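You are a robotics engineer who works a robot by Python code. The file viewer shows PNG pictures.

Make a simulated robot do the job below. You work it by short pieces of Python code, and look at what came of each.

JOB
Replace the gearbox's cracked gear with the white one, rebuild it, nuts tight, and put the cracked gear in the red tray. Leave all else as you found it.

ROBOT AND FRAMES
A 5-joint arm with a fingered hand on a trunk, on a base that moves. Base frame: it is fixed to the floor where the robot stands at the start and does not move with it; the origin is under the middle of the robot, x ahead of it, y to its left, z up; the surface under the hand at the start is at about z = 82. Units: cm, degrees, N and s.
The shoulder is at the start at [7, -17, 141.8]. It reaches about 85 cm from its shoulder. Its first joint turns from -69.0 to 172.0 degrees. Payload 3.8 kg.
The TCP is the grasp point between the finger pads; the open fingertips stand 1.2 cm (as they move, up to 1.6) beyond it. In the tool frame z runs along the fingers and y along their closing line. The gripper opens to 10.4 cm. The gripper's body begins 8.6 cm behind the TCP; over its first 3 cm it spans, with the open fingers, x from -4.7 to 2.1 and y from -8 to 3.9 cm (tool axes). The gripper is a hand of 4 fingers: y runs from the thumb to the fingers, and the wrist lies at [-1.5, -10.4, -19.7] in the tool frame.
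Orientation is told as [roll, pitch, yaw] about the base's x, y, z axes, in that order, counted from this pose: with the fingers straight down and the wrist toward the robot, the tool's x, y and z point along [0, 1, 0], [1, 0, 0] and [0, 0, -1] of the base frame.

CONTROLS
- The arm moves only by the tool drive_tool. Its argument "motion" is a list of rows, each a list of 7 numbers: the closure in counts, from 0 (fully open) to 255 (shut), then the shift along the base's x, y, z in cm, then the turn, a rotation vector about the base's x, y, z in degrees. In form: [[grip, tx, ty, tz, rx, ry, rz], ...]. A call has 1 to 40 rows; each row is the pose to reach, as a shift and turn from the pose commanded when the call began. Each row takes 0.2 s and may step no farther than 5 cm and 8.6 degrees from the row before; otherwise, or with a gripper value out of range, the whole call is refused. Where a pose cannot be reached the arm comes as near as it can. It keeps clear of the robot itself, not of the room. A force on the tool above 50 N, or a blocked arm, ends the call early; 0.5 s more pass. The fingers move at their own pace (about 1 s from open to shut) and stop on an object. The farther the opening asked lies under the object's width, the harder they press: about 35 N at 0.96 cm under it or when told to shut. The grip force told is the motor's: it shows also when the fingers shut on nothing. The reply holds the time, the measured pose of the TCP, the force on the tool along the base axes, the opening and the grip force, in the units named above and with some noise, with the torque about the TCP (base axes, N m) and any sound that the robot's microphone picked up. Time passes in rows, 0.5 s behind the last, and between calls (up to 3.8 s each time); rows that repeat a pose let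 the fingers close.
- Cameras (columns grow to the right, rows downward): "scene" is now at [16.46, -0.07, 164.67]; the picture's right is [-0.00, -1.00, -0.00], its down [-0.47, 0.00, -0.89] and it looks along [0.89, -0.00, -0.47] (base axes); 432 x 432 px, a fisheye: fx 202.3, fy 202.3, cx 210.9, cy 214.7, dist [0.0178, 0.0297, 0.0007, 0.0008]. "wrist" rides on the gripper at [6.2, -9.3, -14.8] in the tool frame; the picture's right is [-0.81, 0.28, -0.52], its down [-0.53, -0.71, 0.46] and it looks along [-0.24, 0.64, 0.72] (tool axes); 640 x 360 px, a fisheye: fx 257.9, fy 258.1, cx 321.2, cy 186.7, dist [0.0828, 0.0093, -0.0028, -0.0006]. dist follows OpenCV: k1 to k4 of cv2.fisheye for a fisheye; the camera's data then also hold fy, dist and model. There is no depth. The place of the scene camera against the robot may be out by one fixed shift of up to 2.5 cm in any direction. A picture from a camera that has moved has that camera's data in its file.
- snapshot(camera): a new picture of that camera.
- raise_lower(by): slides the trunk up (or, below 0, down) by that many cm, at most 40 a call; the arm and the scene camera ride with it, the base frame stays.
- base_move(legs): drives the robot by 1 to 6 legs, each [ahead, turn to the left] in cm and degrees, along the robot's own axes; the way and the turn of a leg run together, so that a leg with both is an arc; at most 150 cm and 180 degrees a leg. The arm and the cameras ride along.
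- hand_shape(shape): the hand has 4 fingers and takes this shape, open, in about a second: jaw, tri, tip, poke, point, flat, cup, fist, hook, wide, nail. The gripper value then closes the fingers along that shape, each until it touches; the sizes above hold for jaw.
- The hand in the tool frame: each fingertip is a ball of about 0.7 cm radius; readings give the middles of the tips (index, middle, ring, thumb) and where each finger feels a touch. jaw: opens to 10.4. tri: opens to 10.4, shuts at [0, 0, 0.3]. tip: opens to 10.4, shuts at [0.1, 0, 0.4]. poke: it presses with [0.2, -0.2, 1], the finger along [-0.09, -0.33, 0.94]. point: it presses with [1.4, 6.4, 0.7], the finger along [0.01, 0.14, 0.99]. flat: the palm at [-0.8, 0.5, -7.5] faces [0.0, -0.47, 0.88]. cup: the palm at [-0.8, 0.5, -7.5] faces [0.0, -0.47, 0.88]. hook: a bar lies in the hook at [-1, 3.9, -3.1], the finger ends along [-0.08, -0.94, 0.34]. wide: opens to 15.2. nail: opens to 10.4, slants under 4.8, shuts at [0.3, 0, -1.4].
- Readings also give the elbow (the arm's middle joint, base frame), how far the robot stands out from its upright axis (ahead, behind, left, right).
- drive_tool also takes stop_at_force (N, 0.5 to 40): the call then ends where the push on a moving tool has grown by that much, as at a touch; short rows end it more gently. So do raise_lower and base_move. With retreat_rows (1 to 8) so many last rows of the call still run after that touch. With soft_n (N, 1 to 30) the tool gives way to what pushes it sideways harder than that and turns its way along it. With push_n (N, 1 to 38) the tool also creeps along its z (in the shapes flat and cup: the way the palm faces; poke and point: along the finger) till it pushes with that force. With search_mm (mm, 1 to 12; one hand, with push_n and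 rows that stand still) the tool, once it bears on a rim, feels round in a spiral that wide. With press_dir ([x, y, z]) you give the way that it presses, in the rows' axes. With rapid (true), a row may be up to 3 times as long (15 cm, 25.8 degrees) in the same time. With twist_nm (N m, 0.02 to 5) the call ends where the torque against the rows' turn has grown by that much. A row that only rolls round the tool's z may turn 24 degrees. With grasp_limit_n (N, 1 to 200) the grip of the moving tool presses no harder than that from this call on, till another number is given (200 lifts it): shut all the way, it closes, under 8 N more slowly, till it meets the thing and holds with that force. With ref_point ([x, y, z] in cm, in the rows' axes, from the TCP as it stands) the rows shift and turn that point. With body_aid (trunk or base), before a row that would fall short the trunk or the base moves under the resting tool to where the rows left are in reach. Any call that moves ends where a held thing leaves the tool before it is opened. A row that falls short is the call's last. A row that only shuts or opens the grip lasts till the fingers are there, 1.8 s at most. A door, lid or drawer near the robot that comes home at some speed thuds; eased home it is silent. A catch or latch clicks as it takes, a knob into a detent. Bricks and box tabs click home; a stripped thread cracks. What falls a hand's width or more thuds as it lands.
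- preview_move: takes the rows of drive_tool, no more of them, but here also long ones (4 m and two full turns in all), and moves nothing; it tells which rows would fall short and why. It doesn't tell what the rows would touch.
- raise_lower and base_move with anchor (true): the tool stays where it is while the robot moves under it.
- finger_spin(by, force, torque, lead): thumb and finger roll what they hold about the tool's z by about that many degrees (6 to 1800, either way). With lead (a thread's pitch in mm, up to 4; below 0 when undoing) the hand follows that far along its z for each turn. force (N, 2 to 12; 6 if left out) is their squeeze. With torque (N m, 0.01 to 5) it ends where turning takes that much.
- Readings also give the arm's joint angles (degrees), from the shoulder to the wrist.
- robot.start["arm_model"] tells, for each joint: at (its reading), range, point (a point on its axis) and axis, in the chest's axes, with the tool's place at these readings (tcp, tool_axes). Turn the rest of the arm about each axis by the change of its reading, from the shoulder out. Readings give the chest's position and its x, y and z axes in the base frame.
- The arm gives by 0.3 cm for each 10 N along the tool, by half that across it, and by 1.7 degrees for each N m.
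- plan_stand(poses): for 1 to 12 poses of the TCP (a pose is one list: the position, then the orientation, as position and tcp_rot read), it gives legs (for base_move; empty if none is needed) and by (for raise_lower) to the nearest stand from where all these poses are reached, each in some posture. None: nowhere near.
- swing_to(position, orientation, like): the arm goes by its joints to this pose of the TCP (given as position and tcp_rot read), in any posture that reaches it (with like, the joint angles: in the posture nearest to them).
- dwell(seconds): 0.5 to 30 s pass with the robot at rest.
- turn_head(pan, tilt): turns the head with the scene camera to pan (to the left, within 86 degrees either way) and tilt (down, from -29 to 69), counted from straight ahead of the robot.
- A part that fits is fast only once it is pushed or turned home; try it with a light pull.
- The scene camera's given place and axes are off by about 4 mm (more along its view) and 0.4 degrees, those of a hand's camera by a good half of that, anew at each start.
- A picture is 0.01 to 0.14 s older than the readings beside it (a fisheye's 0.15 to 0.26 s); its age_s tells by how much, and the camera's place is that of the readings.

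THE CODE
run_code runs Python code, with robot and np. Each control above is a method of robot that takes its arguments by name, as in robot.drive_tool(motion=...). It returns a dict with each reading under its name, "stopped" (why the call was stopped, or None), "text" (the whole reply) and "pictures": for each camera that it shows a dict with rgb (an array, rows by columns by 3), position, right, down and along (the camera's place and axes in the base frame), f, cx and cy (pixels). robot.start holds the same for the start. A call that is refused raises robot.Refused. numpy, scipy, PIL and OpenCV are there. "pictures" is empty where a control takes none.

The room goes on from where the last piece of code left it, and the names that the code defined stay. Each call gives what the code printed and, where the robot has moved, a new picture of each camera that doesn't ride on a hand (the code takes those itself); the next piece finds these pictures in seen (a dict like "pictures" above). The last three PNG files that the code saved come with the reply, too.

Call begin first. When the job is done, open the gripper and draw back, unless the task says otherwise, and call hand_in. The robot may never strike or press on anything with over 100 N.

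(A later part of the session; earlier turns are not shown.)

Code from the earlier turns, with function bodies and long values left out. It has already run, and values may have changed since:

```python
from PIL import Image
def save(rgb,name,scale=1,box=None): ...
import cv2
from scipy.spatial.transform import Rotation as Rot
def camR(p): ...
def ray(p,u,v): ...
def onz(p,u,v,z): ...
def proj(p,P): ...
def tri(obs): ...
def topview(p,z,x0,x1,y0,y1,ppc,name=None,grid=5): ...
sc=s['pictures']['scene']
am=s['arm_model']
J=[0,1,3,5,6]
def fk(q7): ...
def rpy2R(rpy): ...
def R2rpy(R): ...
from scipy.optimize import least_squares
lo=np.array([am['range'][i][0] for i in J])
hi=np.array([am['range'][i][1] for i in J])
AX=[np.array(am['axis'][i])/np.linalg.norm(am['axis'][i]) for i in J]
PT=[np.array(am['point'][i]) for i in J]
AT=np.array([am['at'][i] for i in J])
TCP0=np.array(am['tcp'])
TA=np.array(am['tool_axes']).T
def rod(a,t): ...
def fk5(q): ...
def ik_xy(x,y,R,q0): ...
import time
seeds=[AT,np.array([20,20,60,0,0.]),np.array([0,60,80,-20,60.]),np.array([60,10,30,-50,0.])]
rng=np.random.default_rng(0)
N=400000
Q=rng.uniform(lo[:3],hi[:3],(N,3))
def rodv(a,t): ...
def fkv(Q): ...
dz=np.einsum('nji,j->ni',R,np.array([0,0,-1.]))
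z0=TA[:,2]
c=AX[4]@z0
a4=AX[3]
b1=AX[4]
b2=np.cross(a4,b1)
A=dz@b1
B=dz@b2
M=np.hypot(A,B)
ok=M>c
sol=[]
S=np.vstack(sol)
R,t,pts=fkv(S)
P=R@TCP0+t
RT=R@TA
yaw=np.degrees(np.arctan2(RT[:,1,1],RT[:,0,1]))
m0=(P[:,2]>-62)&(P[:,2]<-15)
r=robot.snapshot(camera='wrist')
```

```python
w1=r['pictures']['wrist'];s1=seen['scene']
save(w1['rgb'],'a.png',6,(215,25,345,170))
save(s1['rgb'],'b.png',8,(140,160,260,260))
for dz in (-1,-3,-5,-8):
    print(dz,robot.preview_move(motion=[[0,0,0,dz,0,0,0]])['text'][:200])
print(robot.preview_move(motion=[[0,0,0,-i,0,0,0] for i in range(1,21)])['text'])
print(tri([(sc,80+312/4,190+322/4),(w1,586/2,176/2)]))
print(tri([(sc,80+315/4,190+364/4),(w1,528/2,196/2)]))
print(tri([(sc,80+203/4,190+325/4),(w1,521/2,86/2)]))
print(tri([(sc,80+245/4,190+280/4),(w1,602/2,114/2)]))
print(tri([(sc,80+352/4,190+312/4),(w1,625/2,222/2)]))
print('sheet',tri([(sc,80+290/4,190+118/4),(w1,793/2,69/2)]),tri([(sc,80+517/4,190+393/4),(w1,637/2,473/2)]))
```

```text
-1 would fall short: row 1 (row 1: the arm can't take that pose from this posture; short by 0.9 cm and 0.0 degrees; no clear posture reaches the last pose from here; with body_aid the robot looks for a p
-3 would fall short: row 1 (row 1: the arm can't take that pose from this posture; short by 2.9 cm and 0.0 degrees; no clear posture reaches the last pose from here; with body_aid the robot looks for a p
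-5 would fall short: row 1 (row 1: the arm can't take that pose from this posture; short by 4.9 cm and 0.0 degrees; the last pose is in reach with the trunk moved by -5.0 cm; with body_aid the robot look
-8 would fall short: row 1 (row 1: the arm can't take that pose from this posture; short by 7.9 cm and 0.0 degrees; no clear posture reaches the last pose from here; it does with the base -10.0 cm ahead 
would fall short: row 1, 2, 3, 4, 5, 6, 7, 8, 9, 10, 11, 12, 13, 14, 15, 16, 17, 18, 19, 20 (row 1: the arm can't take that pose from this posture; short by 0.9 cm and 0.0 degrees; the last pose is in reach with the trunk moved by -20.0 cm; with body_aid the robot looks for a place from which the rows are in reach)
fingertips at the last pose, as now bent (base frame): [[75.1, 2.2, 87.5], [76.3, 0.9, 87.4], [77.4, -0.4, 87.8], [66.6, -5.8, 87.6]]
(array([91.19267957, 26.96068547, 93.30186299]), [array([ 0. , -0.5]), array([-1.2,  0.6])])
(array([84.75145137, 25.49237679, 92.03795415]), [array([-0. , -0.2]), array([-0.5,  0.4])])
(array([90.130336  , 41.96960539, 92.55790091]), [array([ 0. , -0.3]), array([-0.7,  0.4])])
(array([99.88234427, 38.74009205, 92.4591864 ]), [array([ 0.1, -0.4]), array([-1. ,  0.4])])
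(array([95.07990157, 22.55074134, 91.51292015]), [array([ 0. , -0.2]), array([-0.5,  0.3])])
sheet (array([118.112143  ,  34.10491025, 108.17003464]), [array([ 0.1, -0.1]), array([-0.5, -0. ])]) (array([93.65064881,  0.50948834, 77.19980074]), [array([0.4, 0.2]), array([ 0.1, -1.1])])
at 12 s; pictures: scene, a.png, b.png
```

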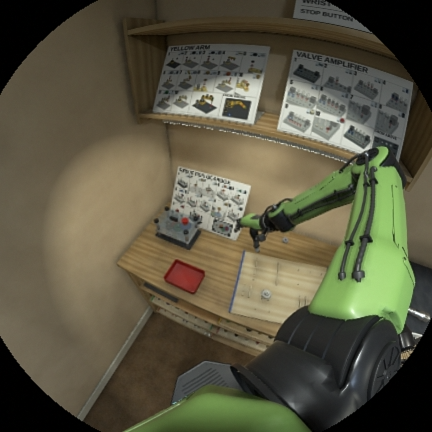

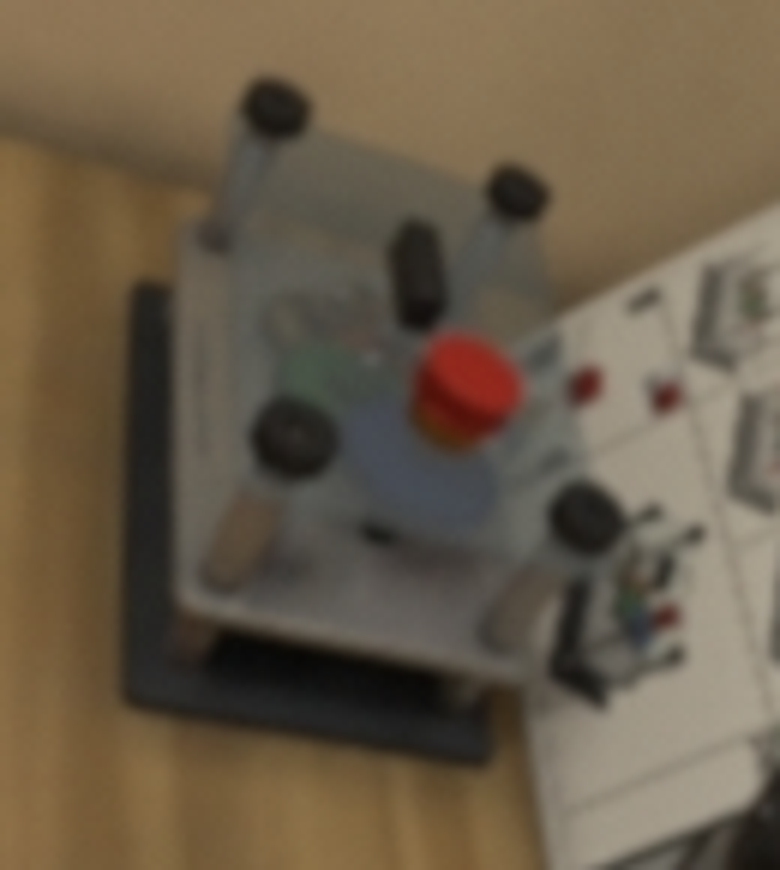

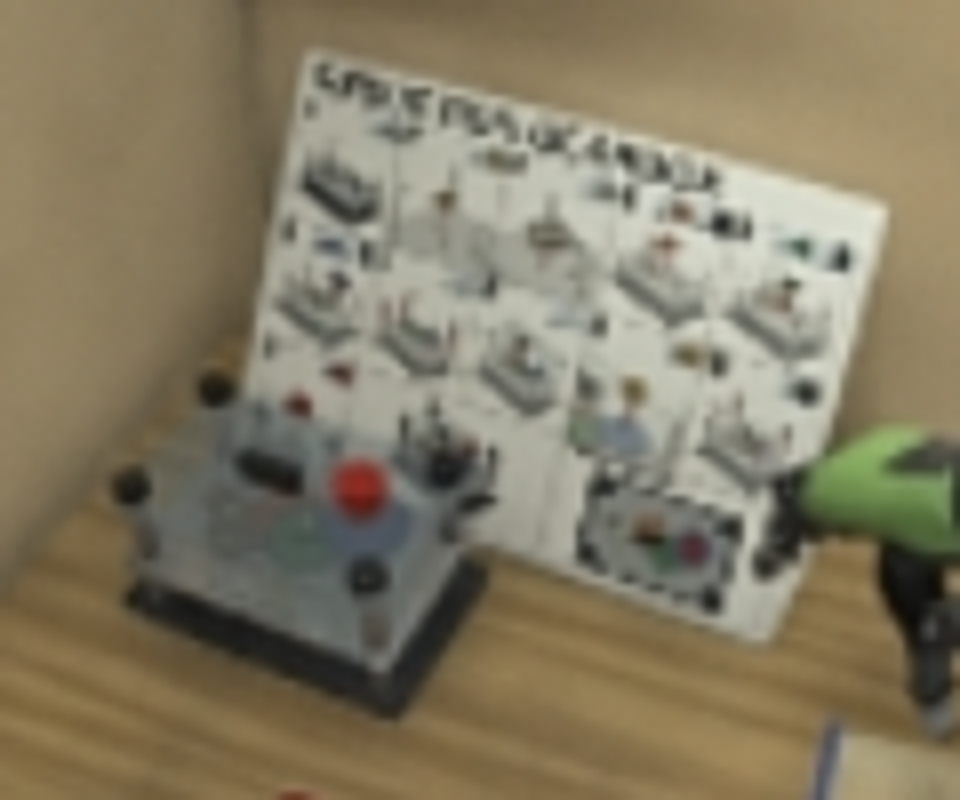

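```python
def st(r,extra=()):
    ks=['time_s','position','tcp_rot','force','ft_torque','grip_width','gripper_force','joint angles','robot x, y, heading','chest position','stopped']+list(extra)
    print(' | '.join('%s=%s'%(k,r[k]) for k in ks if k in r))
r=robot.drive_tool(motion=[[0,0,0,-1,0,0,0],[0,0,0,-2,0,0,0]])
print(r['text']);print(r.keys(), r['pictures'].keys())
r=robot.drive_tool(motion=[[0,0,0,1,0,0,0],[0,0,0,2,0,0,0]])
print(r['text'])
```

```text
time_s: 12.3
position: [71.05, -2.17, 107.82]
tcp_rot: [0.0, -0.1, 40.2]
force: [0.7, 0.8, -0.1]
ft_torque: [0.04, -0.02, 0.0]
grip_width: 10.34
gripper_force: 0.0
shape: jaw
fingertips: [[0.58, 5.8, 0.29], [-1.07, 5.97, 0.39], [-2.74, 5.9, 0.02], [0.01, -5.92, 0.13]]
joint angles: [-52.9, 108.3, 0.0, 103.8, 0.0, -13.8, 108.3]
elbow: [53.95, -23.17, 150.59]
out of reach, approached as far as the arm can: row 1 (row 1: the arm can't take that pose from this posture; short by 0.9 cm and 0.0 degrees)
joints allow a turn about the tool's z of: [0.0, 0.0]
trunk travel left (down, up): [-91.9, 2.1]
robot x, y, heading: [9.58, 3.49, 40.1]
stands out: [51.4, 27.2, 30.9, 56.1]
chest position: [9.25, 3.23, 146.78]
chest axes: [[0.7643, 0.6449, 0.0001], [-0.6449, 0.7643, 0.0003], [0.0002, -0.0003, 1.0]]
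head pan, tilt: [-35.0, 45.0]
dict_keys(['stopped', 'text', 'time_s', 'position', 'tcp_rot', 'force', 'ft_torque', 'grip_width', 'gripper_force', 'shape', 'fingertips', 'joint angles', 'elbow', 'out of reach, approached as far as the arm can', "joints allow a turn about the tool's z of", 'trunk travel left (down, up)', 'robot x, y, heading', 'stands out', 'chest position', 'chest axes', 'head pan, tilt', 'pictures']) dict_keys([])
time_s: 12.6
position: [71.08, -2.17, 107.8]
tcp_rot: [0.0, -0.1, 40.2]
force: [-0.5, 0.1, 0.0]
ft_torque: [0.0, 0.01, 0.0]
grip_width: 10.34
gripper_force: 0.0
shape: jaw
fingertips: [[0.58, 5.8, 0.29], [-1.07, 5.97, 0.39], [-2.74, 5.9, 0.02], [0.01, -5.92, 0.13]]
joint angles: [-53.0, 108.4, 0.0, 103.7, 0.0, -13.7, 108.4]
elbow: [54.35, -23.07, 150.64]
out of reach, approached as far as the arm can: row 1 (row 1: the arm can't take that pose from this posture; short by 1.0 cm and 0.0 degrees)
joints allow a turn about the tool's z of: [0.0, 0.0]
trunk travel left (down, up): [-91.9, 2.1]
robot x, y, heading: [9.58, 3.49, 40.1]
stands out: [51.4, 27.2, 30.9, 56.1]
chest position: [9.26, 3.25, 146.78]
chest axes: [[0.7643, 0.6449, -0.0001], [-0.6449, 0.7643, 0.0003], [0.0002, -0.0001, 1.0]]
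head pan, tilt: [-35.0, 45.0]
at 13 s; pictures: scene
```

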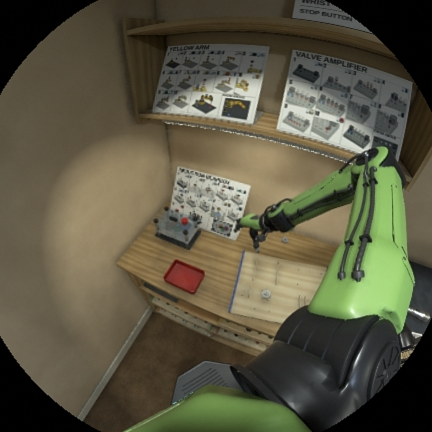

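```python
G={'r':r,'grip':0}
LOG=[]
def upd(r):
    if 'joint angles' in r:
        G['r']=r;LOG.append({k:r[k] for k in ('position','tcp_rot','joint angles','chest position','chest axes','force','robot x, y, heading')})
    for k in r:
        if k.startswith('out of reach'): print('SHORT:',r[k])
    if r.get('stopped'): print('STOPPED:',r['stopped'])
    return r
def curq(): return np.array(G['r']['joint angles'])[J]
def chest():
    r=G['r'];h=np.radians(r['robot x, y, heading'][2])
    A=np.array(r['chest axes']).T
    return np.array(r['chest position']),A
def world(q):
    c,A=chest();p,R,pts=fk5(q)
    return c+A@p,A@R,[c+A@x for x in pts]
def rows_from_q(qs,grip=None):
    c,A=chest();p0,Rr0,_=fk5(curq());rows=[]
    for q in qs:
        p,R,_=fk5(q)
        rows.append([G['grip'] if grip is None else grip]+list(A@(p-p0))+list(A@Rot.from_matrix(R@Rr0.T).as_rotvec(degrees=True)))
    return [[float(x) for x in row] for row in rows]
def solve(fun,q0):
    r=least_squares(fun,np.clip(q0,lo+.05,hi-.05),bounds=(lo,hi),max_nfev=100,xtol=1e-10,ftol=1e-10)
    return r.x,np.linalg.norm(r.fun)
def ik_yaw(x,y,yaw,q0,R=None):   # world frame, z free
    c,A=chest();Rt=rpy2R([0,0,yaw]) if R is None else R
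    def f(q):
        p,Rq,_=fk5(q);p=c+A@p
        return np.r_[p[0]-x,p[1]-y,30*Rot.from_matrix(A@Rq@Rt.T).as_rotvec()]
    return solve(f,q0)
def ik_pos(P,q0,zdir=(0,0,-1)):   # world frame, yaw free
    c,A=chest()
    def f(q):
        p,Rq,_=fk5(q)
        return np.r_[c+A@p-P,30*(A@Rq[:,2]-np.array(zdir))]
    return solve(f,q0)
def jpath(q1,step=2.5,astep=5,q0=None):
    q0=curq() if q0 is None else q0
    n=1
    while True:
        qs=[q0+(q1-q0)*(i/n) for i in range(n+1)];F=[fk5(q) for q in qs]
        d=max(np.linalg.norm(F[i+1][0]-F[i][0]) for i in range(n))
        a=max(np.degrees(Rot.from_matrix(F[i+1][1]@F[i][1].T).magnitude()) for i in range(n))
        if d<=step and a<=astep: return qs[1:]
        n=max(n+1,int(n*max(d/step,a/astep)))
def runq(qs,grip=None,**kw):
    if grip is not None: G['grip']=grip
    for i in range(0,len(qs),38):
        r=upd(robot.drive_tool(motion=rows_from_q(qs[i:i+38]),**kw))
        if r['stopped'] or any(k.startswith('out of reach') for k in r): break
    return r
def rel2w(x,y):
    c,A=chest();return (c+A@np.array([x,y,0]))[:2]
def desk(P): return np.array([0.9435*P[0]-0.3313*P[1],0.3313*P[0]+0.9435*P[1]])
def undesk(n,u): return np.array([0.9435*n+0.3313*u,-0.3313*n+0.9435*u])
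upd(r)
print(world(curq())[0],r['position'])
x,y=rel2w(30,-46)
q1,e=ik_yaw(x,y,40+10,curq());print(q1,e,world(q1)[0])
qs=jpath(q1)
print(robot.preview_move(motion=rows_from_q(qs))['text'])
r=runq(qs);st(r);print(world(curq())[0],R2rpy(world(curq())[1]))
```

```text
SHORT: row 1 (row 1: the arm can't take that pose from this posture; short by 1.0 cm and 0.0 degrees)
[ 71.12473541  -2.12528103 107.85939778] [71.08, -2.17, 107.8]
[-54.58468117  78.72136015  97.93357443  -1.91380754  70.77051966] 6.521157378261765e-12 [ 61.8544     -12.5608      97.69088817]
every row is in reach
fingertips at the last pose, as now bent (base frame): [[65.1, -7.6, 97.3], [66.4, -8.7, 97.2], [67.7, -9.8, 97.6], [58.0, -17.0, 97.4]]
time_s=14.5 | position=[61.88, -12.55, 97.65] | tcp_rot=[-0.1, 0.2, 50.0] | force=[0.2, -0.1, -0.5] | ft_torque=[0.03, -0.02, 0.03] | grip_width=10.38 | gripper_force=0.1 | joint angles=[-54.7, 78.9, 0.0, 98.0, 0.0, -2.1, 70.9] | robot x, y, heading=[9.58, 3.49, 40.1] | chest position=[9.28, 3.17, 146.56] | stopped=None
[ 61.90335909 -12.65247501  97.49369596] [-0.09584843  0.12499593 49.97403381]
at 14 s; pictures: scene
```

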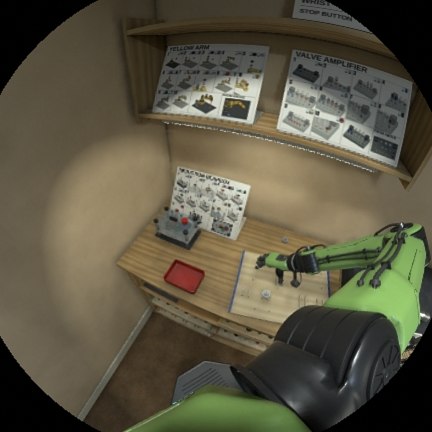

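```python
def snap(cam='wrist',n=1):
    ps=[robot.snapshot(camera=cam)['pictures'][cam] for i in range(n)]
    p=dict(ps[-1]);p['rgb']=np.mean([q['rgb'] for q in ps],0).round().astype(np.uint8)
    p['r']={k:G['r'][k] for k in ('position','tcp_rot','joint angles')}
    return p
w2=snap(n=3);save(w2['rgb'],'a.png',2)
x,y=rel2w(35,-47)
q1,e=ik_yaw(x,y,40+10,curq());print(q1,e,world(q1)[0])
r=runq(jpath(q1));st(r)
w3=snap(n=3)
r=upd(robot.base_move(legs=[[0,21],[20,0]]));st(r)
print(desk(r['position']),desk(r['robot x, y, heading']))
w4=snap(n=3);save(w4['rgb'],'b.png',2)
r=upd(robot.turn_head(pan=-40,tilt=60))
```

```text
[-53.60714203  88.4694976   97.17106436  -1.27085565  80.56737442] 9.945120014540847e-15 [ 66.3408   -10.1806   101.001147]
time_s=15.4 | position=[66.25, -9.93, 101.11] | tcp_rot=[-0.1, 0.3, 50.0] | force=[0.4, 0.5, 0.2] | ft_torque=[-0.03, 0.02, 0.02] | grip_width=10.38 | gripper_force=0.1 | joint angles=[-53.8, 88.8, 0.0, 97.4, 0.0, -1.5, 80.8] | robot x, y, heading=[9.58, 3.48, 40.1] | chest position=[9.27, 3.35, 146.68] | stopped=None
time_s=18.6 | position=[76.96, 29.07, 101.07] | tcp_rot=[-0.1, 0.2, 71.0] | force=[0.2, 0.2, 0.4] | ft_torque=[-0.03, -0.02, -0.02] | grip_width=10.38 | gripper_force=0.1 | joint angles=[-53.6, 88.5, 0.0, 97.3, 0.0, -1.4, 80.6] | robot x, y, heading=[18.66, 20.96, 61.0] | chest position=[18.99, 21.01, 146.62] | stopped=None
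[62.980869 52.924393] [10.661662 25.957818]
at 20 s; pictures: scene, a.png, b.png
```

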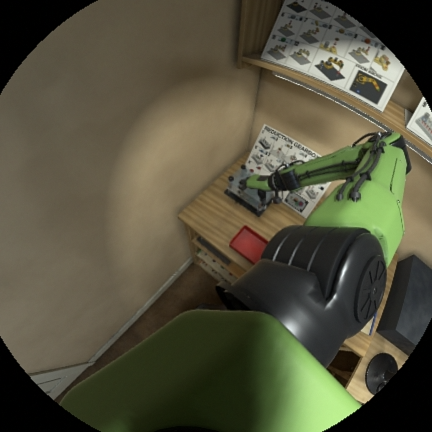

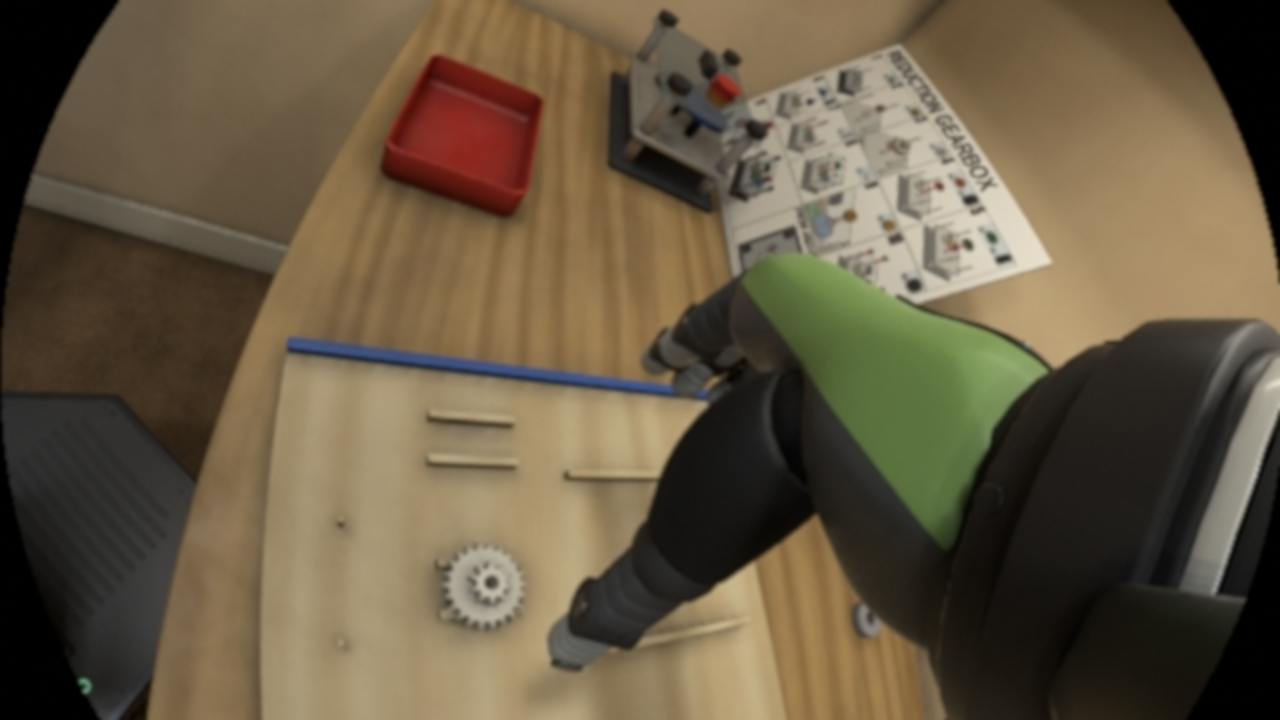

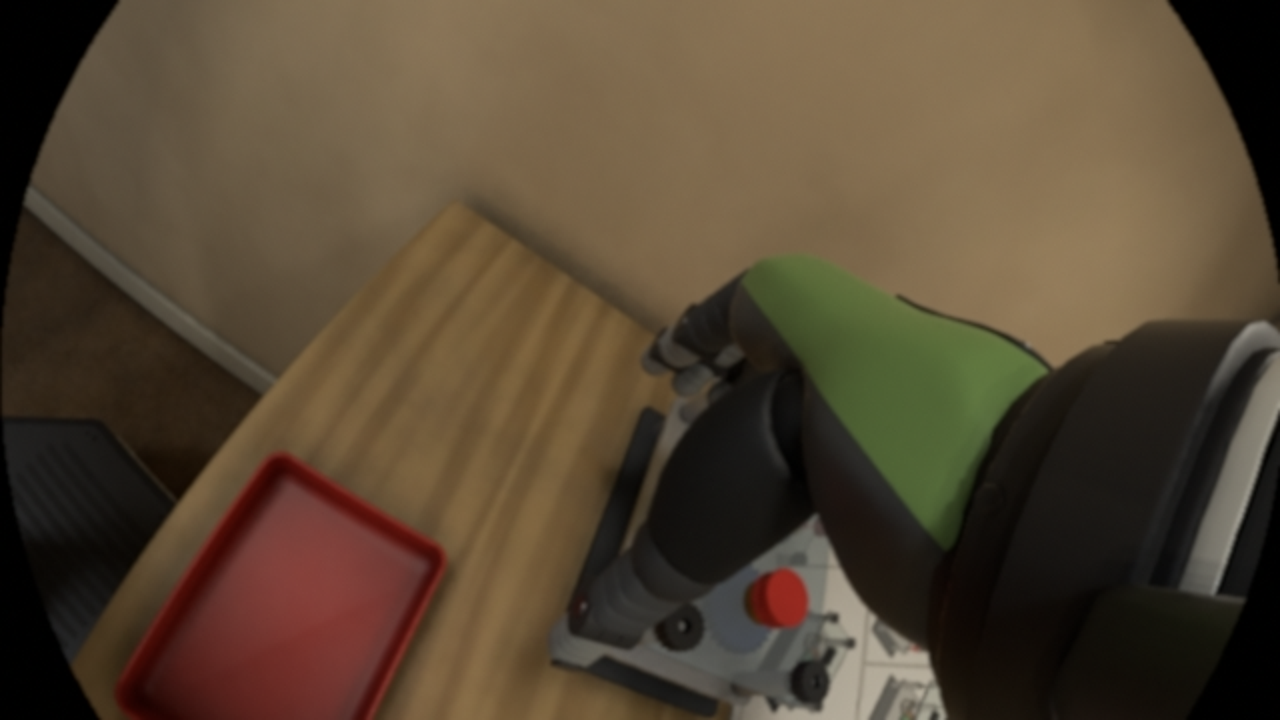

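```python
r=upd(robot.base_move(legs=[[15,0]]));st(r)
print(desk(r['position']),desk(r['robot x, y, heading']))
r=upd(robot.base_move(legs=[[0,-28]]));st(r)
print(desk(r['position']),desk(r['robot x, y, heading']))
w5=snap(n=3);save(w5['rgb'],'b.png',2)
r=upd(robot.turn_head(pan=-20,tilt=55))
```

```text
time_s=21.8 | position=[84.1, 42.25, 101.12] | tcp_rot=[0.0, 0.0, 71.4] | force=[0.3, 0.0, -1.3] | ft_torque=[-0.01, 0.01, 0.05] | grip_width=10.38 | gripper_force=0.1 | joint angles=[-53.6, 88.5, 0.0, 97.3, 0.0, -1.4, 80.6] | robot x, y, heading=[25.96, 34.18, 61.5] | chest position=[26.04, 34.05, 146.61] | stopped=None
[65.350925 67.725205] [13.169426 40.849378]
time_s=23.7 | position=[81.21, 14.16, 101.18] | tcp_rot=[0.0, 0.1, 43.0] | force=[-0.3, 0.2, 0.0] | ft_torque=[-0.01, 0.0, 0.01] | grip_width=10.38 | gripper_force=0.1 | joint angles=[-53.6, 88.5, 0.0, 97.4, 0.0, -1.4, 80.6] | robot x, y, heading=[26.18, 34.31, 33.1] | chest position=[26.15, 34.24, 146.75] | stopped=None
[71.930427 40.264833] [13.333927 41.044919]
at 25 s; pictures: scene, b.png
```

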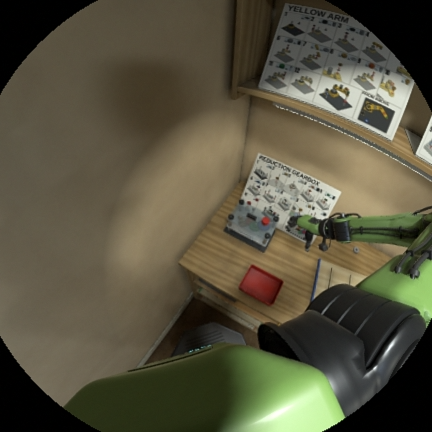

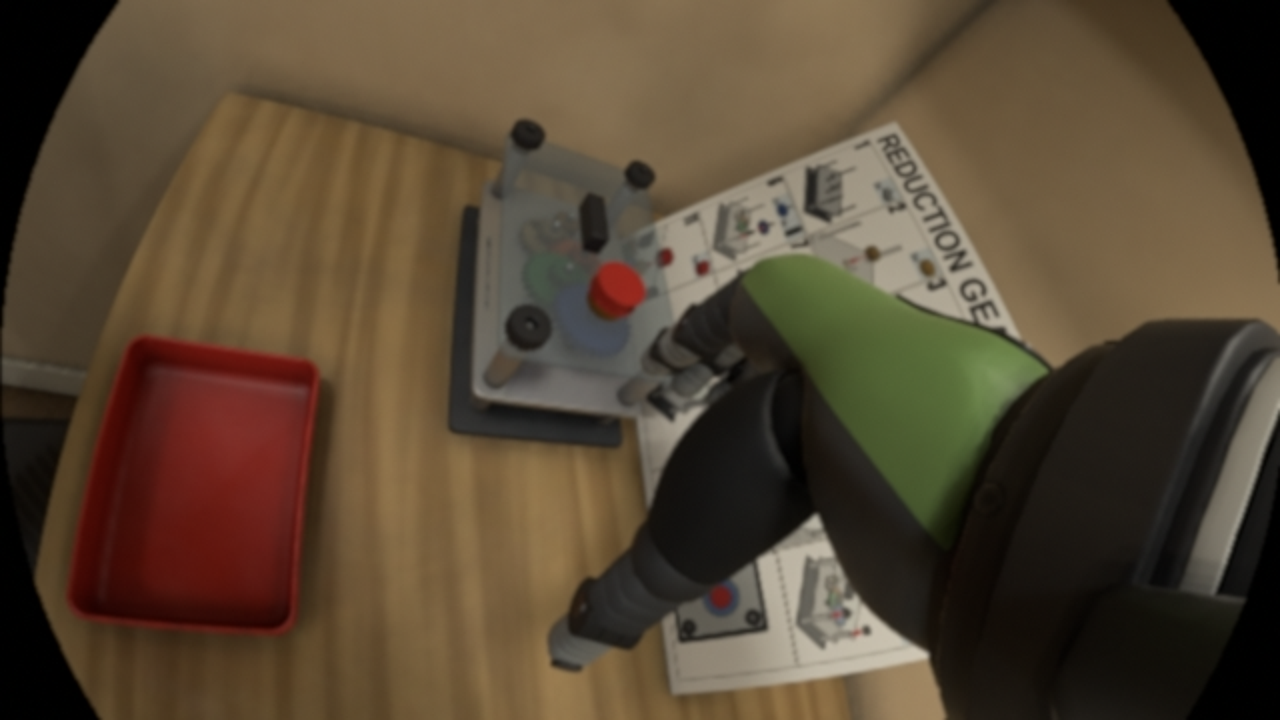

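```python
TL,e=tri([(w1,793/2,69/2),(w2,900/2,44/2),(w5,896/2,122/2)]);print('TL',TL,desk(TL),e)
BR,e=tri([(w1,637/2,473/2),(w5,673/2,693/2)]);print('BR',BR,desk(BR),e)
TR,e=tri([(sc,80+558/4,190+174/4),(w2,1051/2,262/2)]);print('TR',TR,desk(TR),e)
for nm,o in dict(N1=[(w1,528,196),(w2,680,84),(w4,680,626),(w5,528,327)],N2=[(w1,521,86),(w2,667,18),(w5,527,134)],N3=[(w1,602,114),(w2,731,58),(w5,639,175)],N4=[(w1,625,222),(w2,757,128),(w4,811,681)],K=[(w1,588,177),(w2,727,85),(w4,787,598),(w5,620,286)]).items():
    X,e=tri([(p,u/2,v/2) for p,u,v in o]);print(nm,X.round(2),desk(X).round(2),e)
save(w5['rgb'],'a.png',8,(220,50,350,230))
```

```text
TL [118.05043022  34.13575067 108.27902642] [100.07140671  71.31718829] [array([-0.4, -0.5]), array([0.3, 0.2]), array([0. , 0.4])]
BR [ 8.99393890e+01 -6.63933111e-02  8.19269512e+01] [84.87980963 29.73427749] [array([-0.3,  0.1]), array([ 0.4, -0.1])]
TR [103.81721039  -4.9271062  107.95023543] [99.58388829 29.7459171 ] [array([ 0.5, -0.3]), array([-1.3, -0.9])]
N1 [83.87 24.59 93.21] [70.99 50.98] [array([-0.6, -0.4]), array([0.4, 0.1]), array([ 0.4, -0.7]), array([0.1, 1.2])]
N2 [89.82 41.63 93.03] [70.96 69.03] [array([-0.6, -0.5]), array([0.7, 0.5]), array([-0.3,  0.1])]
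N3 [99.49 38.35 92.92] [81.16 69.14] [array([-0.7, -0.2]), array([0.6, 0.3]), array([-0.1, -0.1])]
N4 [93.16 21.21 93.31] [80.87 50.87] [array([-0.4, -0.4]), array([0.1, 0.4]), array([0.4, 0.3])]
K [90.5  26.1  94.39] [76.74 54.61] [array([-0.8, -0.8]), array([0.7, 0.4]), array([-0.1, -0.5]), array([0.2, 1. ])]
at 25 s; pictures: a.png
```

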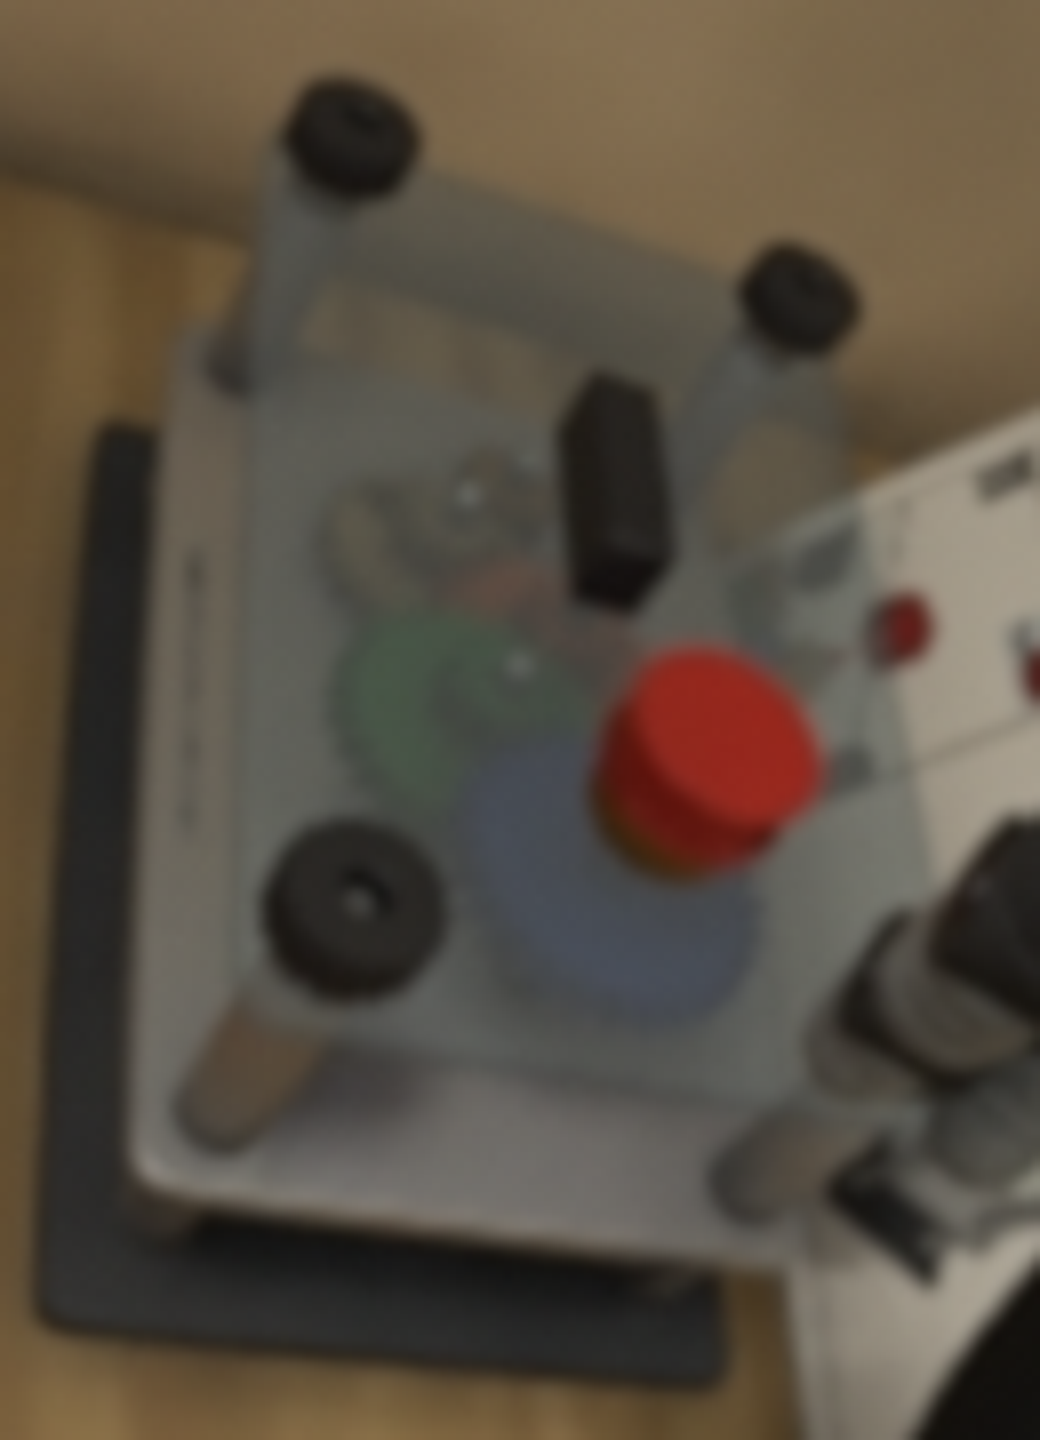

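```python
s2=seen['scene']
X,e=tri([(sc,117,173),(s1,141,115),(s2,240,93)]);print('shelf corner',desk(X),X,e)
def sd_box(p,lo_,hi_):
    d=np.maximum(np.array(lo_)-p,p-np.array(hi_))
    return np.linalg.norm(np.maximum(d,0),axis=-1)+np.minimum(d.max(-1),0)
def todesk(P):
    P=np.asarray(P,float);return np.stack([0.9435*P[...,0]-0.3313*P[...,1],0.3313*P[...,0]+0.9435*P[...,1],P[...,2]],-1)
def fromdesk(D):
    D=np.asarray(D,float);return np.stack([0.9435*D[...,0]+0.3313*D[...,1],-0.3313*D[...,0]+0.9435*D[...,1],D[...,2]],-1)
def obst(P,gb=True):
    D=todesk(P);o={}
    o['desk']=sd_box(D,[44,-31,0],[110,80,82])
    o['wallL']=79.5-D[...,1];o['wallB']=103-D[...,0]
    o['shelf']=sd_box(D,[80,-35,130],[110,80,200])
    if gb:o['gb']=sd_box(D,[68.5,48.5,82],[83.5,71.5,95])
    o['tray']=sd_box(D,[47.5,36,82],[61.5,54,85.5])
    a=(D[...,0]-84.9)*0.5+(D[...,2]-82)*0.866; b=(D[...,0]-84.9)*0.866-(D[...,2]-82)*0.5
    o['sheet']=sd_box(np.stack([a,D[...,1],b],-1),[0,29.5,0],[30.2,71.7,12])
    return o
HP=np.array([[0,-6,0.2,1],[0.6,5.9,.3,1],[-2.8,6,0,1],[0,-5,-4,1.6],[0.6,5.8,-4,1.6],[-2.8,5.8,-4,1.6],[-1,2,-8,3.6],[-1,-2.5,-9,3.6],[-1.2,-4,-12.5,4.5],[6.2,-9.3,-14.8,3],[-1.5,-7,-15.5,4.5],[-1.5,-10.4,-19.7,5]])
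def bodypts(q,dz=0,ch=None):
    c,A=chest() if ch is None else ch
    p,R,pts=fk5(q);c=c+[0,0,dz]
    P=[p+R@h[:3] for h in HP];rad=list(HP[:,3])
    for t in (0,.33,.66): P.append(pts[2]+(pts[3]-pts[2])*t);rad.append(7-2*t)
    for t in (.33,.66): P.append(pts[1]+(pts[2]-pts[1])*t);rad.append(7.5)
    return c+np.array(P)@A.T,np.array(rad)
def clear(q,dz=0,gb=True,ch=None):
    P,rad=bodypts(q,dz,ch);o=obst(P,gb)
    return {k:(round(float((v-rad).min()),1),int((v-rad).argmin())) for k,v in o.items()}
def pathclear(qs,dz=0,gb=True):
    out={}
    for q in qs:
        for k,v in clear(q,dz,gb).items():
            if k not in out or v[0]<out[k][0]: out[k]=v
    return out
print(clear(curq()))
# camera in tool frame
Rt=rpy2R(w5['r']['tcp_rot']);print((w5['position']-np.array(w5['r']['position']))@Rt, camR(w5)@Rt)
CAMP=np.array([6.2,-9.3,-14.8]);CAMR=camR(w5)@Rt
def camat(q,dz=0,ch=None):
    c,A=chest() if ch is None else ch
    p,R,_=fk5(q);d={k:w5[k] for k in ('f','fy','cx','cy','dist')}
    M=CAMR@(A@R).T
    d.update(position=c+[0,0,dz]+A@(p+R@CAMP),right=M[0],down=M[1],along=M[2]);return d
def planview(T,vdir,dist,pix=(270,130),margin=3,q0=None,dzr=None,wdir=10):
    q0=curq() if q0 is None else q0
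    tl=G['r']['trunk travel left (down, up)'];dzr=dzr or (-25,tl[1]-0.5)
    dpix=CAMR.T@camR(w5)@ray(w5,*pix); dpix=camR(w5)@ray(w5,*pix)
    vdir=np.array(vdir,float);vdir/=np.linalg.norm(vdir)
    def f(x):
        cam=camat(x[:5],x[5]);d=T-cam['position'];L=np.linalg.norm(d)
        P,rad=bodypts(x[:5],x[5]);o=obst(P)
        pen=np.concatenate([np.maximum(0,margin-(v-rad)) for v in o.values()])
        return np.r_[30*(camR(cam)@d/L-dpix),wdir*(d/L-vdir),0.7*(L-dist),5*pen,0.01*(x[:5]-q0),0.02*x[5]]
    r=least_squares(f,np.r_[np.clip(q0,lo+3,hi-3),np.clip(0,dzr[0]+.01,dzr[1]-.01)],bounds=(np.r_[lo+2,dzr[0]],np.r_[hi-2,dzr[1]]),max_nfev=80)
    x=r.x;cam=camat(x[:5],x[5]);d=T-cam['position'];L=np.linalg.norm(d)
    print('view q',x.round(1),'L',round(L,1),'ang',round(np.degrees(np.arccos(d@vdir/L))),'pix',proj(cam,T).round(),clear(x[:5],x[5]))
    return x[:5],x[5]
def sheetpt(a,u): return fromdesk([84.9+0.5*a,u,82+0.866*a])
nrm=fromdesk([0.866,0,-0.5])
for a,u in [(20,38),(20,50),(20,62),(10,38),(10,50)]:
    planview(sheetpt(a,u),nrm,18)
```

```text
shelf corner [83.18463711 76.37505628] [103.79274954  44.50293414 141.30458203] [array([-0.5, -0.3]), array([0.4, 2.2]), array([ 0.7, -2.5])]
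{'desk': (17.9, 1), 'wallL': (32.3, 4), 'wallB': (24.4, 5), 'shelf': (9.3, 14), 'gb': (5.5, 1), 'tray': (16.2, 0), 'sheet': (15.4, 2)}
[  6.26451354  -9.26573765 -14.81385081] [[-0.80953752  0.27542792 -0.5184815 ]
 [-0.53405065 -0.71243417  0.45524412]
 [-0.24396377  0.64543556  0.72377461]]
view q [-14.8  53.4  84.  -59.3  84.5   0.4] L 23.6 ang 10 pix [263. 125.] {'desk': (14.9, 0), 'wallL': (34.4, 9), 'wallB': (10.8, 1), 'shelf': (11.5, 11), 'gb': (14.2, 0), 'tray': (21.2, 0), 'sheet': (2.9, 1)}
view q [-64.  137.2 102.5 -60.3 -17.4 -17.4] L 23.3 ang 13 pix [262. 124.] {'desk': (16.0, 4), 'wallL': (18.9, 2), 'wallB': (10.8, 1), 'shelf': (8.5, 13), 'gb': (3.6, 6), 'tray': (21.4, 11), 'sheet': (2.9, 1)}
view q [-53.5 145.   97.2 -36.5 -23.1 -25. ] L 22.1 ang 25 pix [264. 125.] {'desk': (15.6, 5), 'wallL': (8.2, 2), 'wallB': (11.3, 1), 'shelf': (9.4, 13), 'gb': (3.0, 5), 'tray': (23.8, 8), 'sheet': (2.9, 1)}
view q [-24.1  53.6  93.6 -61.3 102.6  -7.5] L 23.6 ang 10 pix [263. 125.] {'desk': (5.8, 0), 'wallL': (34.6, 9), 'wallB': (16.5, 1), 'shelf': (21.4, 14), 'gb': (7.8, 9), 'tray': (12.3, 0), 'sheet': (2.9, 1)}
view q [  0.6  53.7 112.  -95.7  53.5 -23. ] L 23.9 ang 8 pix [263. 125.] {'desk': (8.1, 0), 'wallL': (23.3, 9), 'wallB': (14.7, 1), 'shelf': (20.5, 11), 'gb': (3.0, 3), 'tray': (14.1, 13), 'sheet': (2.9, 1)}
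at 25 s; pictures: none, as the robot has not moved
```

```python
def goq(q1,dz=0,minc=1.5,gb=True,step=2.5,astep=5):
    qs=jpath(q1,step,astep)
    okA=min(v[0] for v in pathclear(qs,dz,gb).values())>minc and min(v[0] for v in clear(curq(),dz,gb).values())>minc
    okB=min(v[0] for v in pathclear(qs,0,gb).values())>minc
    order=['A','B'] if dz>0 else ['B','A']
    for o in order:
        if o=='A' and okA:
            if abs(dz)>0.2: upd(robot.raise_lower(by=float(dz)))
            return runq(jpath(q1,step,astep))
        if o=='B' and okB:
            r=runq(qs)
            if abs(dz)>0.2 and not r['stopped']: r=upd(robot.raise_lower(by=float(dz)))
            return r
    print('NO CLEAR PATH',pathclear(qs,dz,gb),pathclear(qs,0,gb));return None
def sheetview(p,name,a0=0,a1=30,u0=29.5,u1=71.5,ppc=30):
    A_,U_=np.meshgrid(np.arange(a1,a0,-1/ppc),np.arange(u1,u0,-1/ppc),indexing='ij')
    P=fromdesk(np.stack([84.9+0.5*A_,U_,82+0.866*A_],-1))
    uv=proj(p,P).astype(np.float32)
    im=cv2.remap(p.get('sharp',p['rgb']),uv[...,0],uv[...,1],cv2.INTER_CUBIC)
    if name: Image.fromarray(im).save(name)
    return im
def deconv(rgb,sig=1.1,it=25):
    im=rgb.astype(np.float32)+5;e=im.copy()
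    B=lambda x:cv2.GaussianBlur(x,(0,0),sig)
    for i in range(it): e*=B(im/np.maximum(B(e),1e-3))
    return np.clip(e-5,0,255)
def sharpen(p,sig=1.1,it=25,gain=1.0):
    p['sharp']=np.clip(deconv(p['rgb'],sig,it)*gain,0,255).astype(np.uint8);return p
q1,dz=planview(sheetpt(20,39),nrm,18)
r=goq(q1,dz);st(r)
robot.dwell(seconds=0.6)
v1=snap(n=6);sharpen(v1);save(v1['rgb'],'a.png',2)
sheetview(v1,'b.png',5,30,29.5,58,45)
```

```text
view q [-13.2  52.   84.  -59.8  85.7   0.4] L 23.6 ang 10 pix [263. 125.] {'desk': (14.7, 0), 'wallL': (33.4, 9), 'wallB': (11.0, 1), 'shelf': (11.6, 11), 'gb': (12.7, 0), 'tray': (20.9, 0), 'sheet': (2.9, 1)}
time_s=29.8 | position=[91.56, 3.43, 99.36] | tcp_rot=[-1.1, -13.3, -34.8] | force=[-0.8, 0.2, -0.3] | ft_torque=[-0.01, -0.03, 0.01] | grip_width=10.38 | gripper_force=0.1 | joint angles=[-13.4, 52.1, 0.0, 84.2, 0.0, -59.8, 85.9] | robot x, y, heading=[26.17, 34.3, 33.2] | chest position=[26.19, 34.09, 147.03] | stopped=None
at 30 s; pictures: scene, a.png, b.png
```

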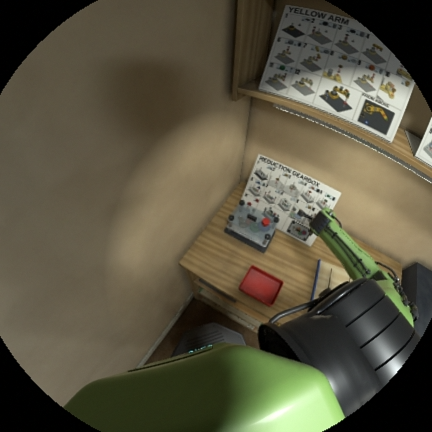

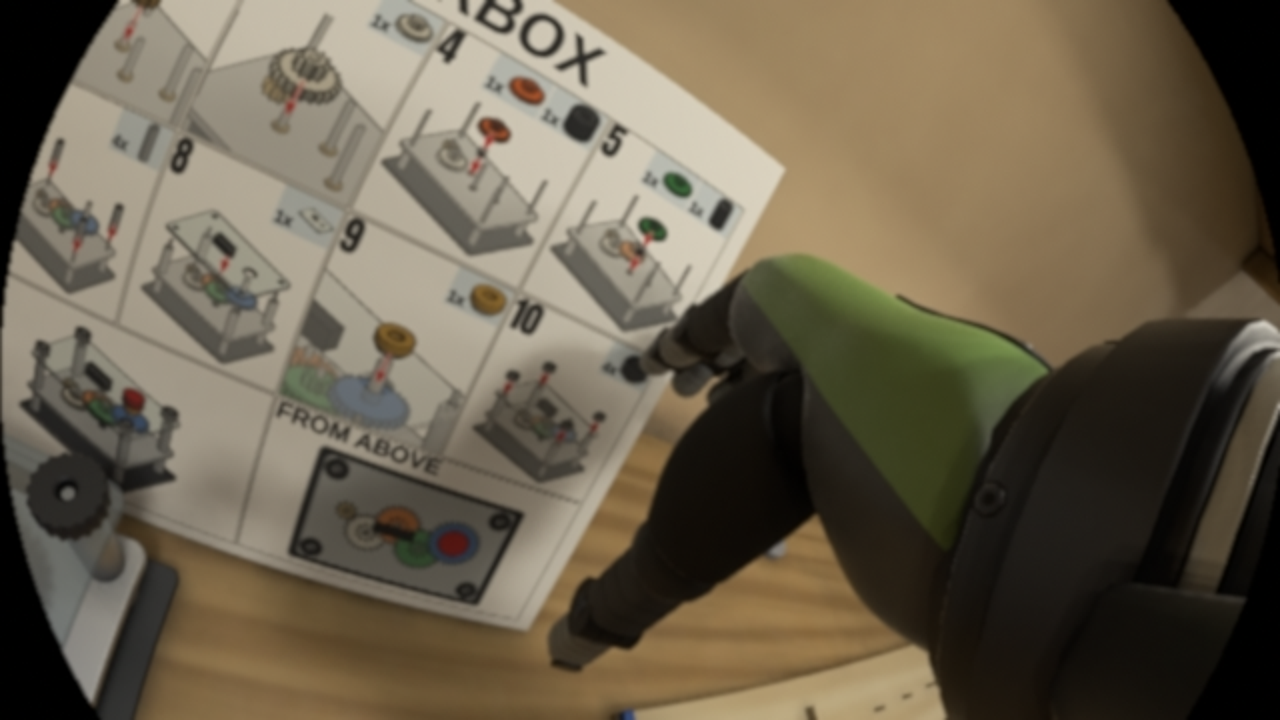

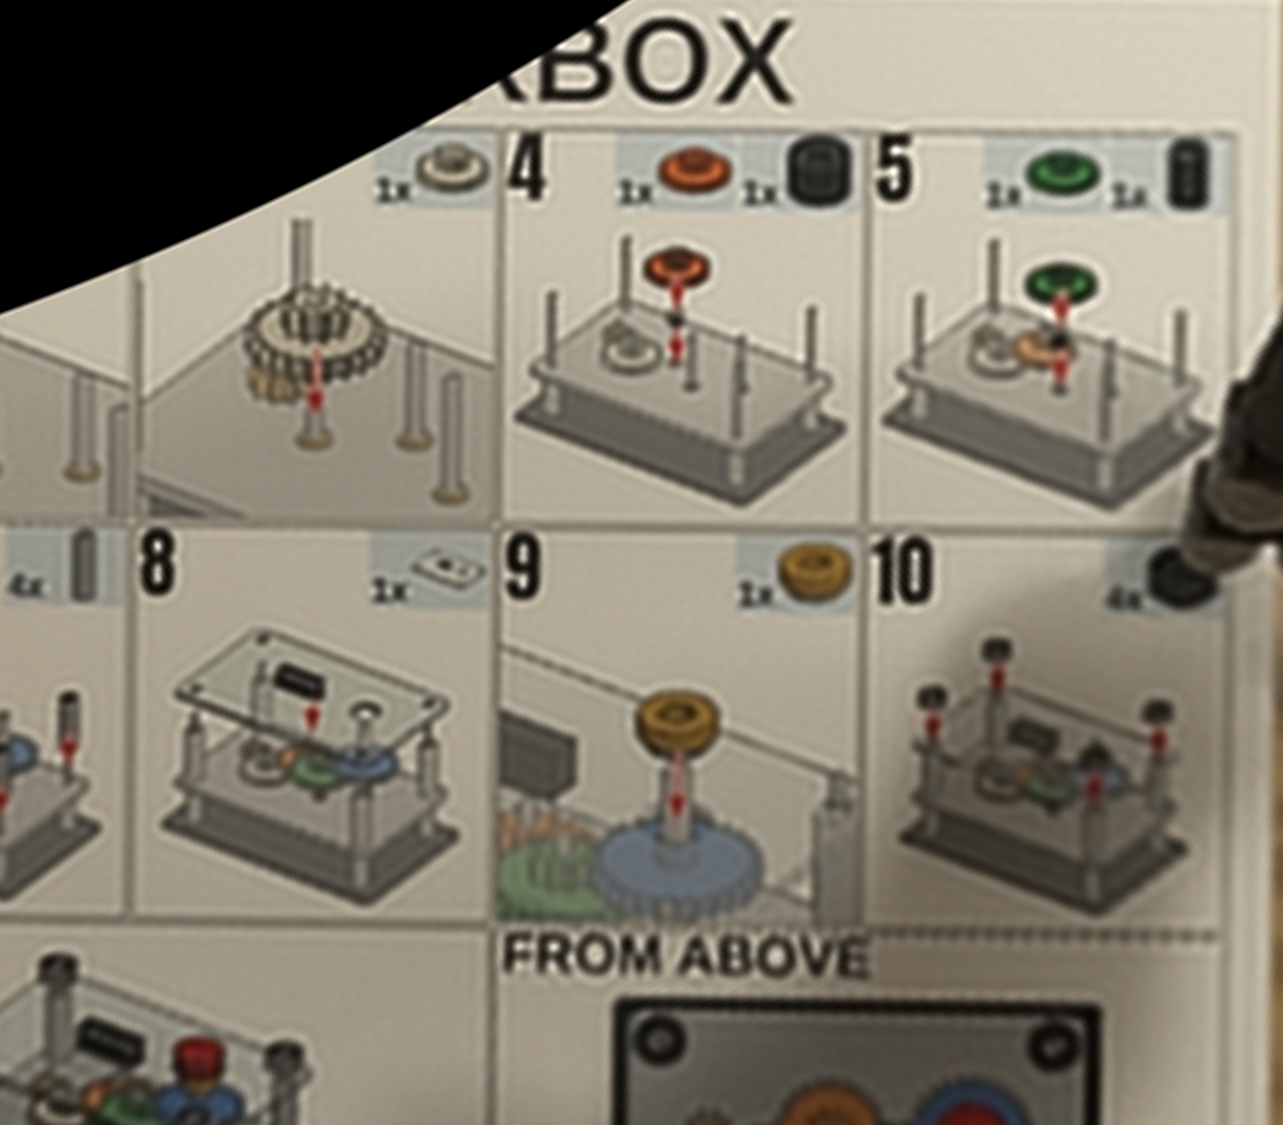

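```python
sheetview(v1,'c.png',0,12,29.5,58,45)
q1,dz=planview(sheetpt(19,62),fromdesk([0.75,0.2,-0.62]),20,pix=(250,150),wdir=6)
r=goq(q1,dz)
if r:
    st(r);robot.dwell(seconds=0.6)
    v2=snap(n=8);sharpen(v2);save(v2['sharp'],'a.png',2)
    sheetview(v2,'b.png',2,29,48,71.5,48)
```

```text
view q [ 21.1  28.7  77.2 -77.6  99.1  -5. ] L 23.2 ang 17 pix [246. 148.] {'desk': (13.5, 2), 'wallL': (13.7, 9), 'wallB': (12.6, 1), 'shelf': (9.4, 11), 'gb': (3.0, 2), 'tray': (22.8, 12), 'sheet': (2.9, 1)}
time_s=34.8 | position=[99.47, 27.99, 98.87] | tcp_rot=[25.4, 10.8, -60.8] | force=[0.4, -0.5, 0.2] | ft_torque=[-0.03, 0.0, -0.02] | grip_width=10.38 | gripper_force=0.1 | joint angles=[21.3, 28.7, 0.0, 77.1, 0.0, -77.6, 99.2] | robot x, y, heading=[26.17, 34.3, 33.2] | chest position=[26.06, 34.17, 142.1] | stopped=None
at 35 s; pictures: scene, c.png, a.png, b.png
```

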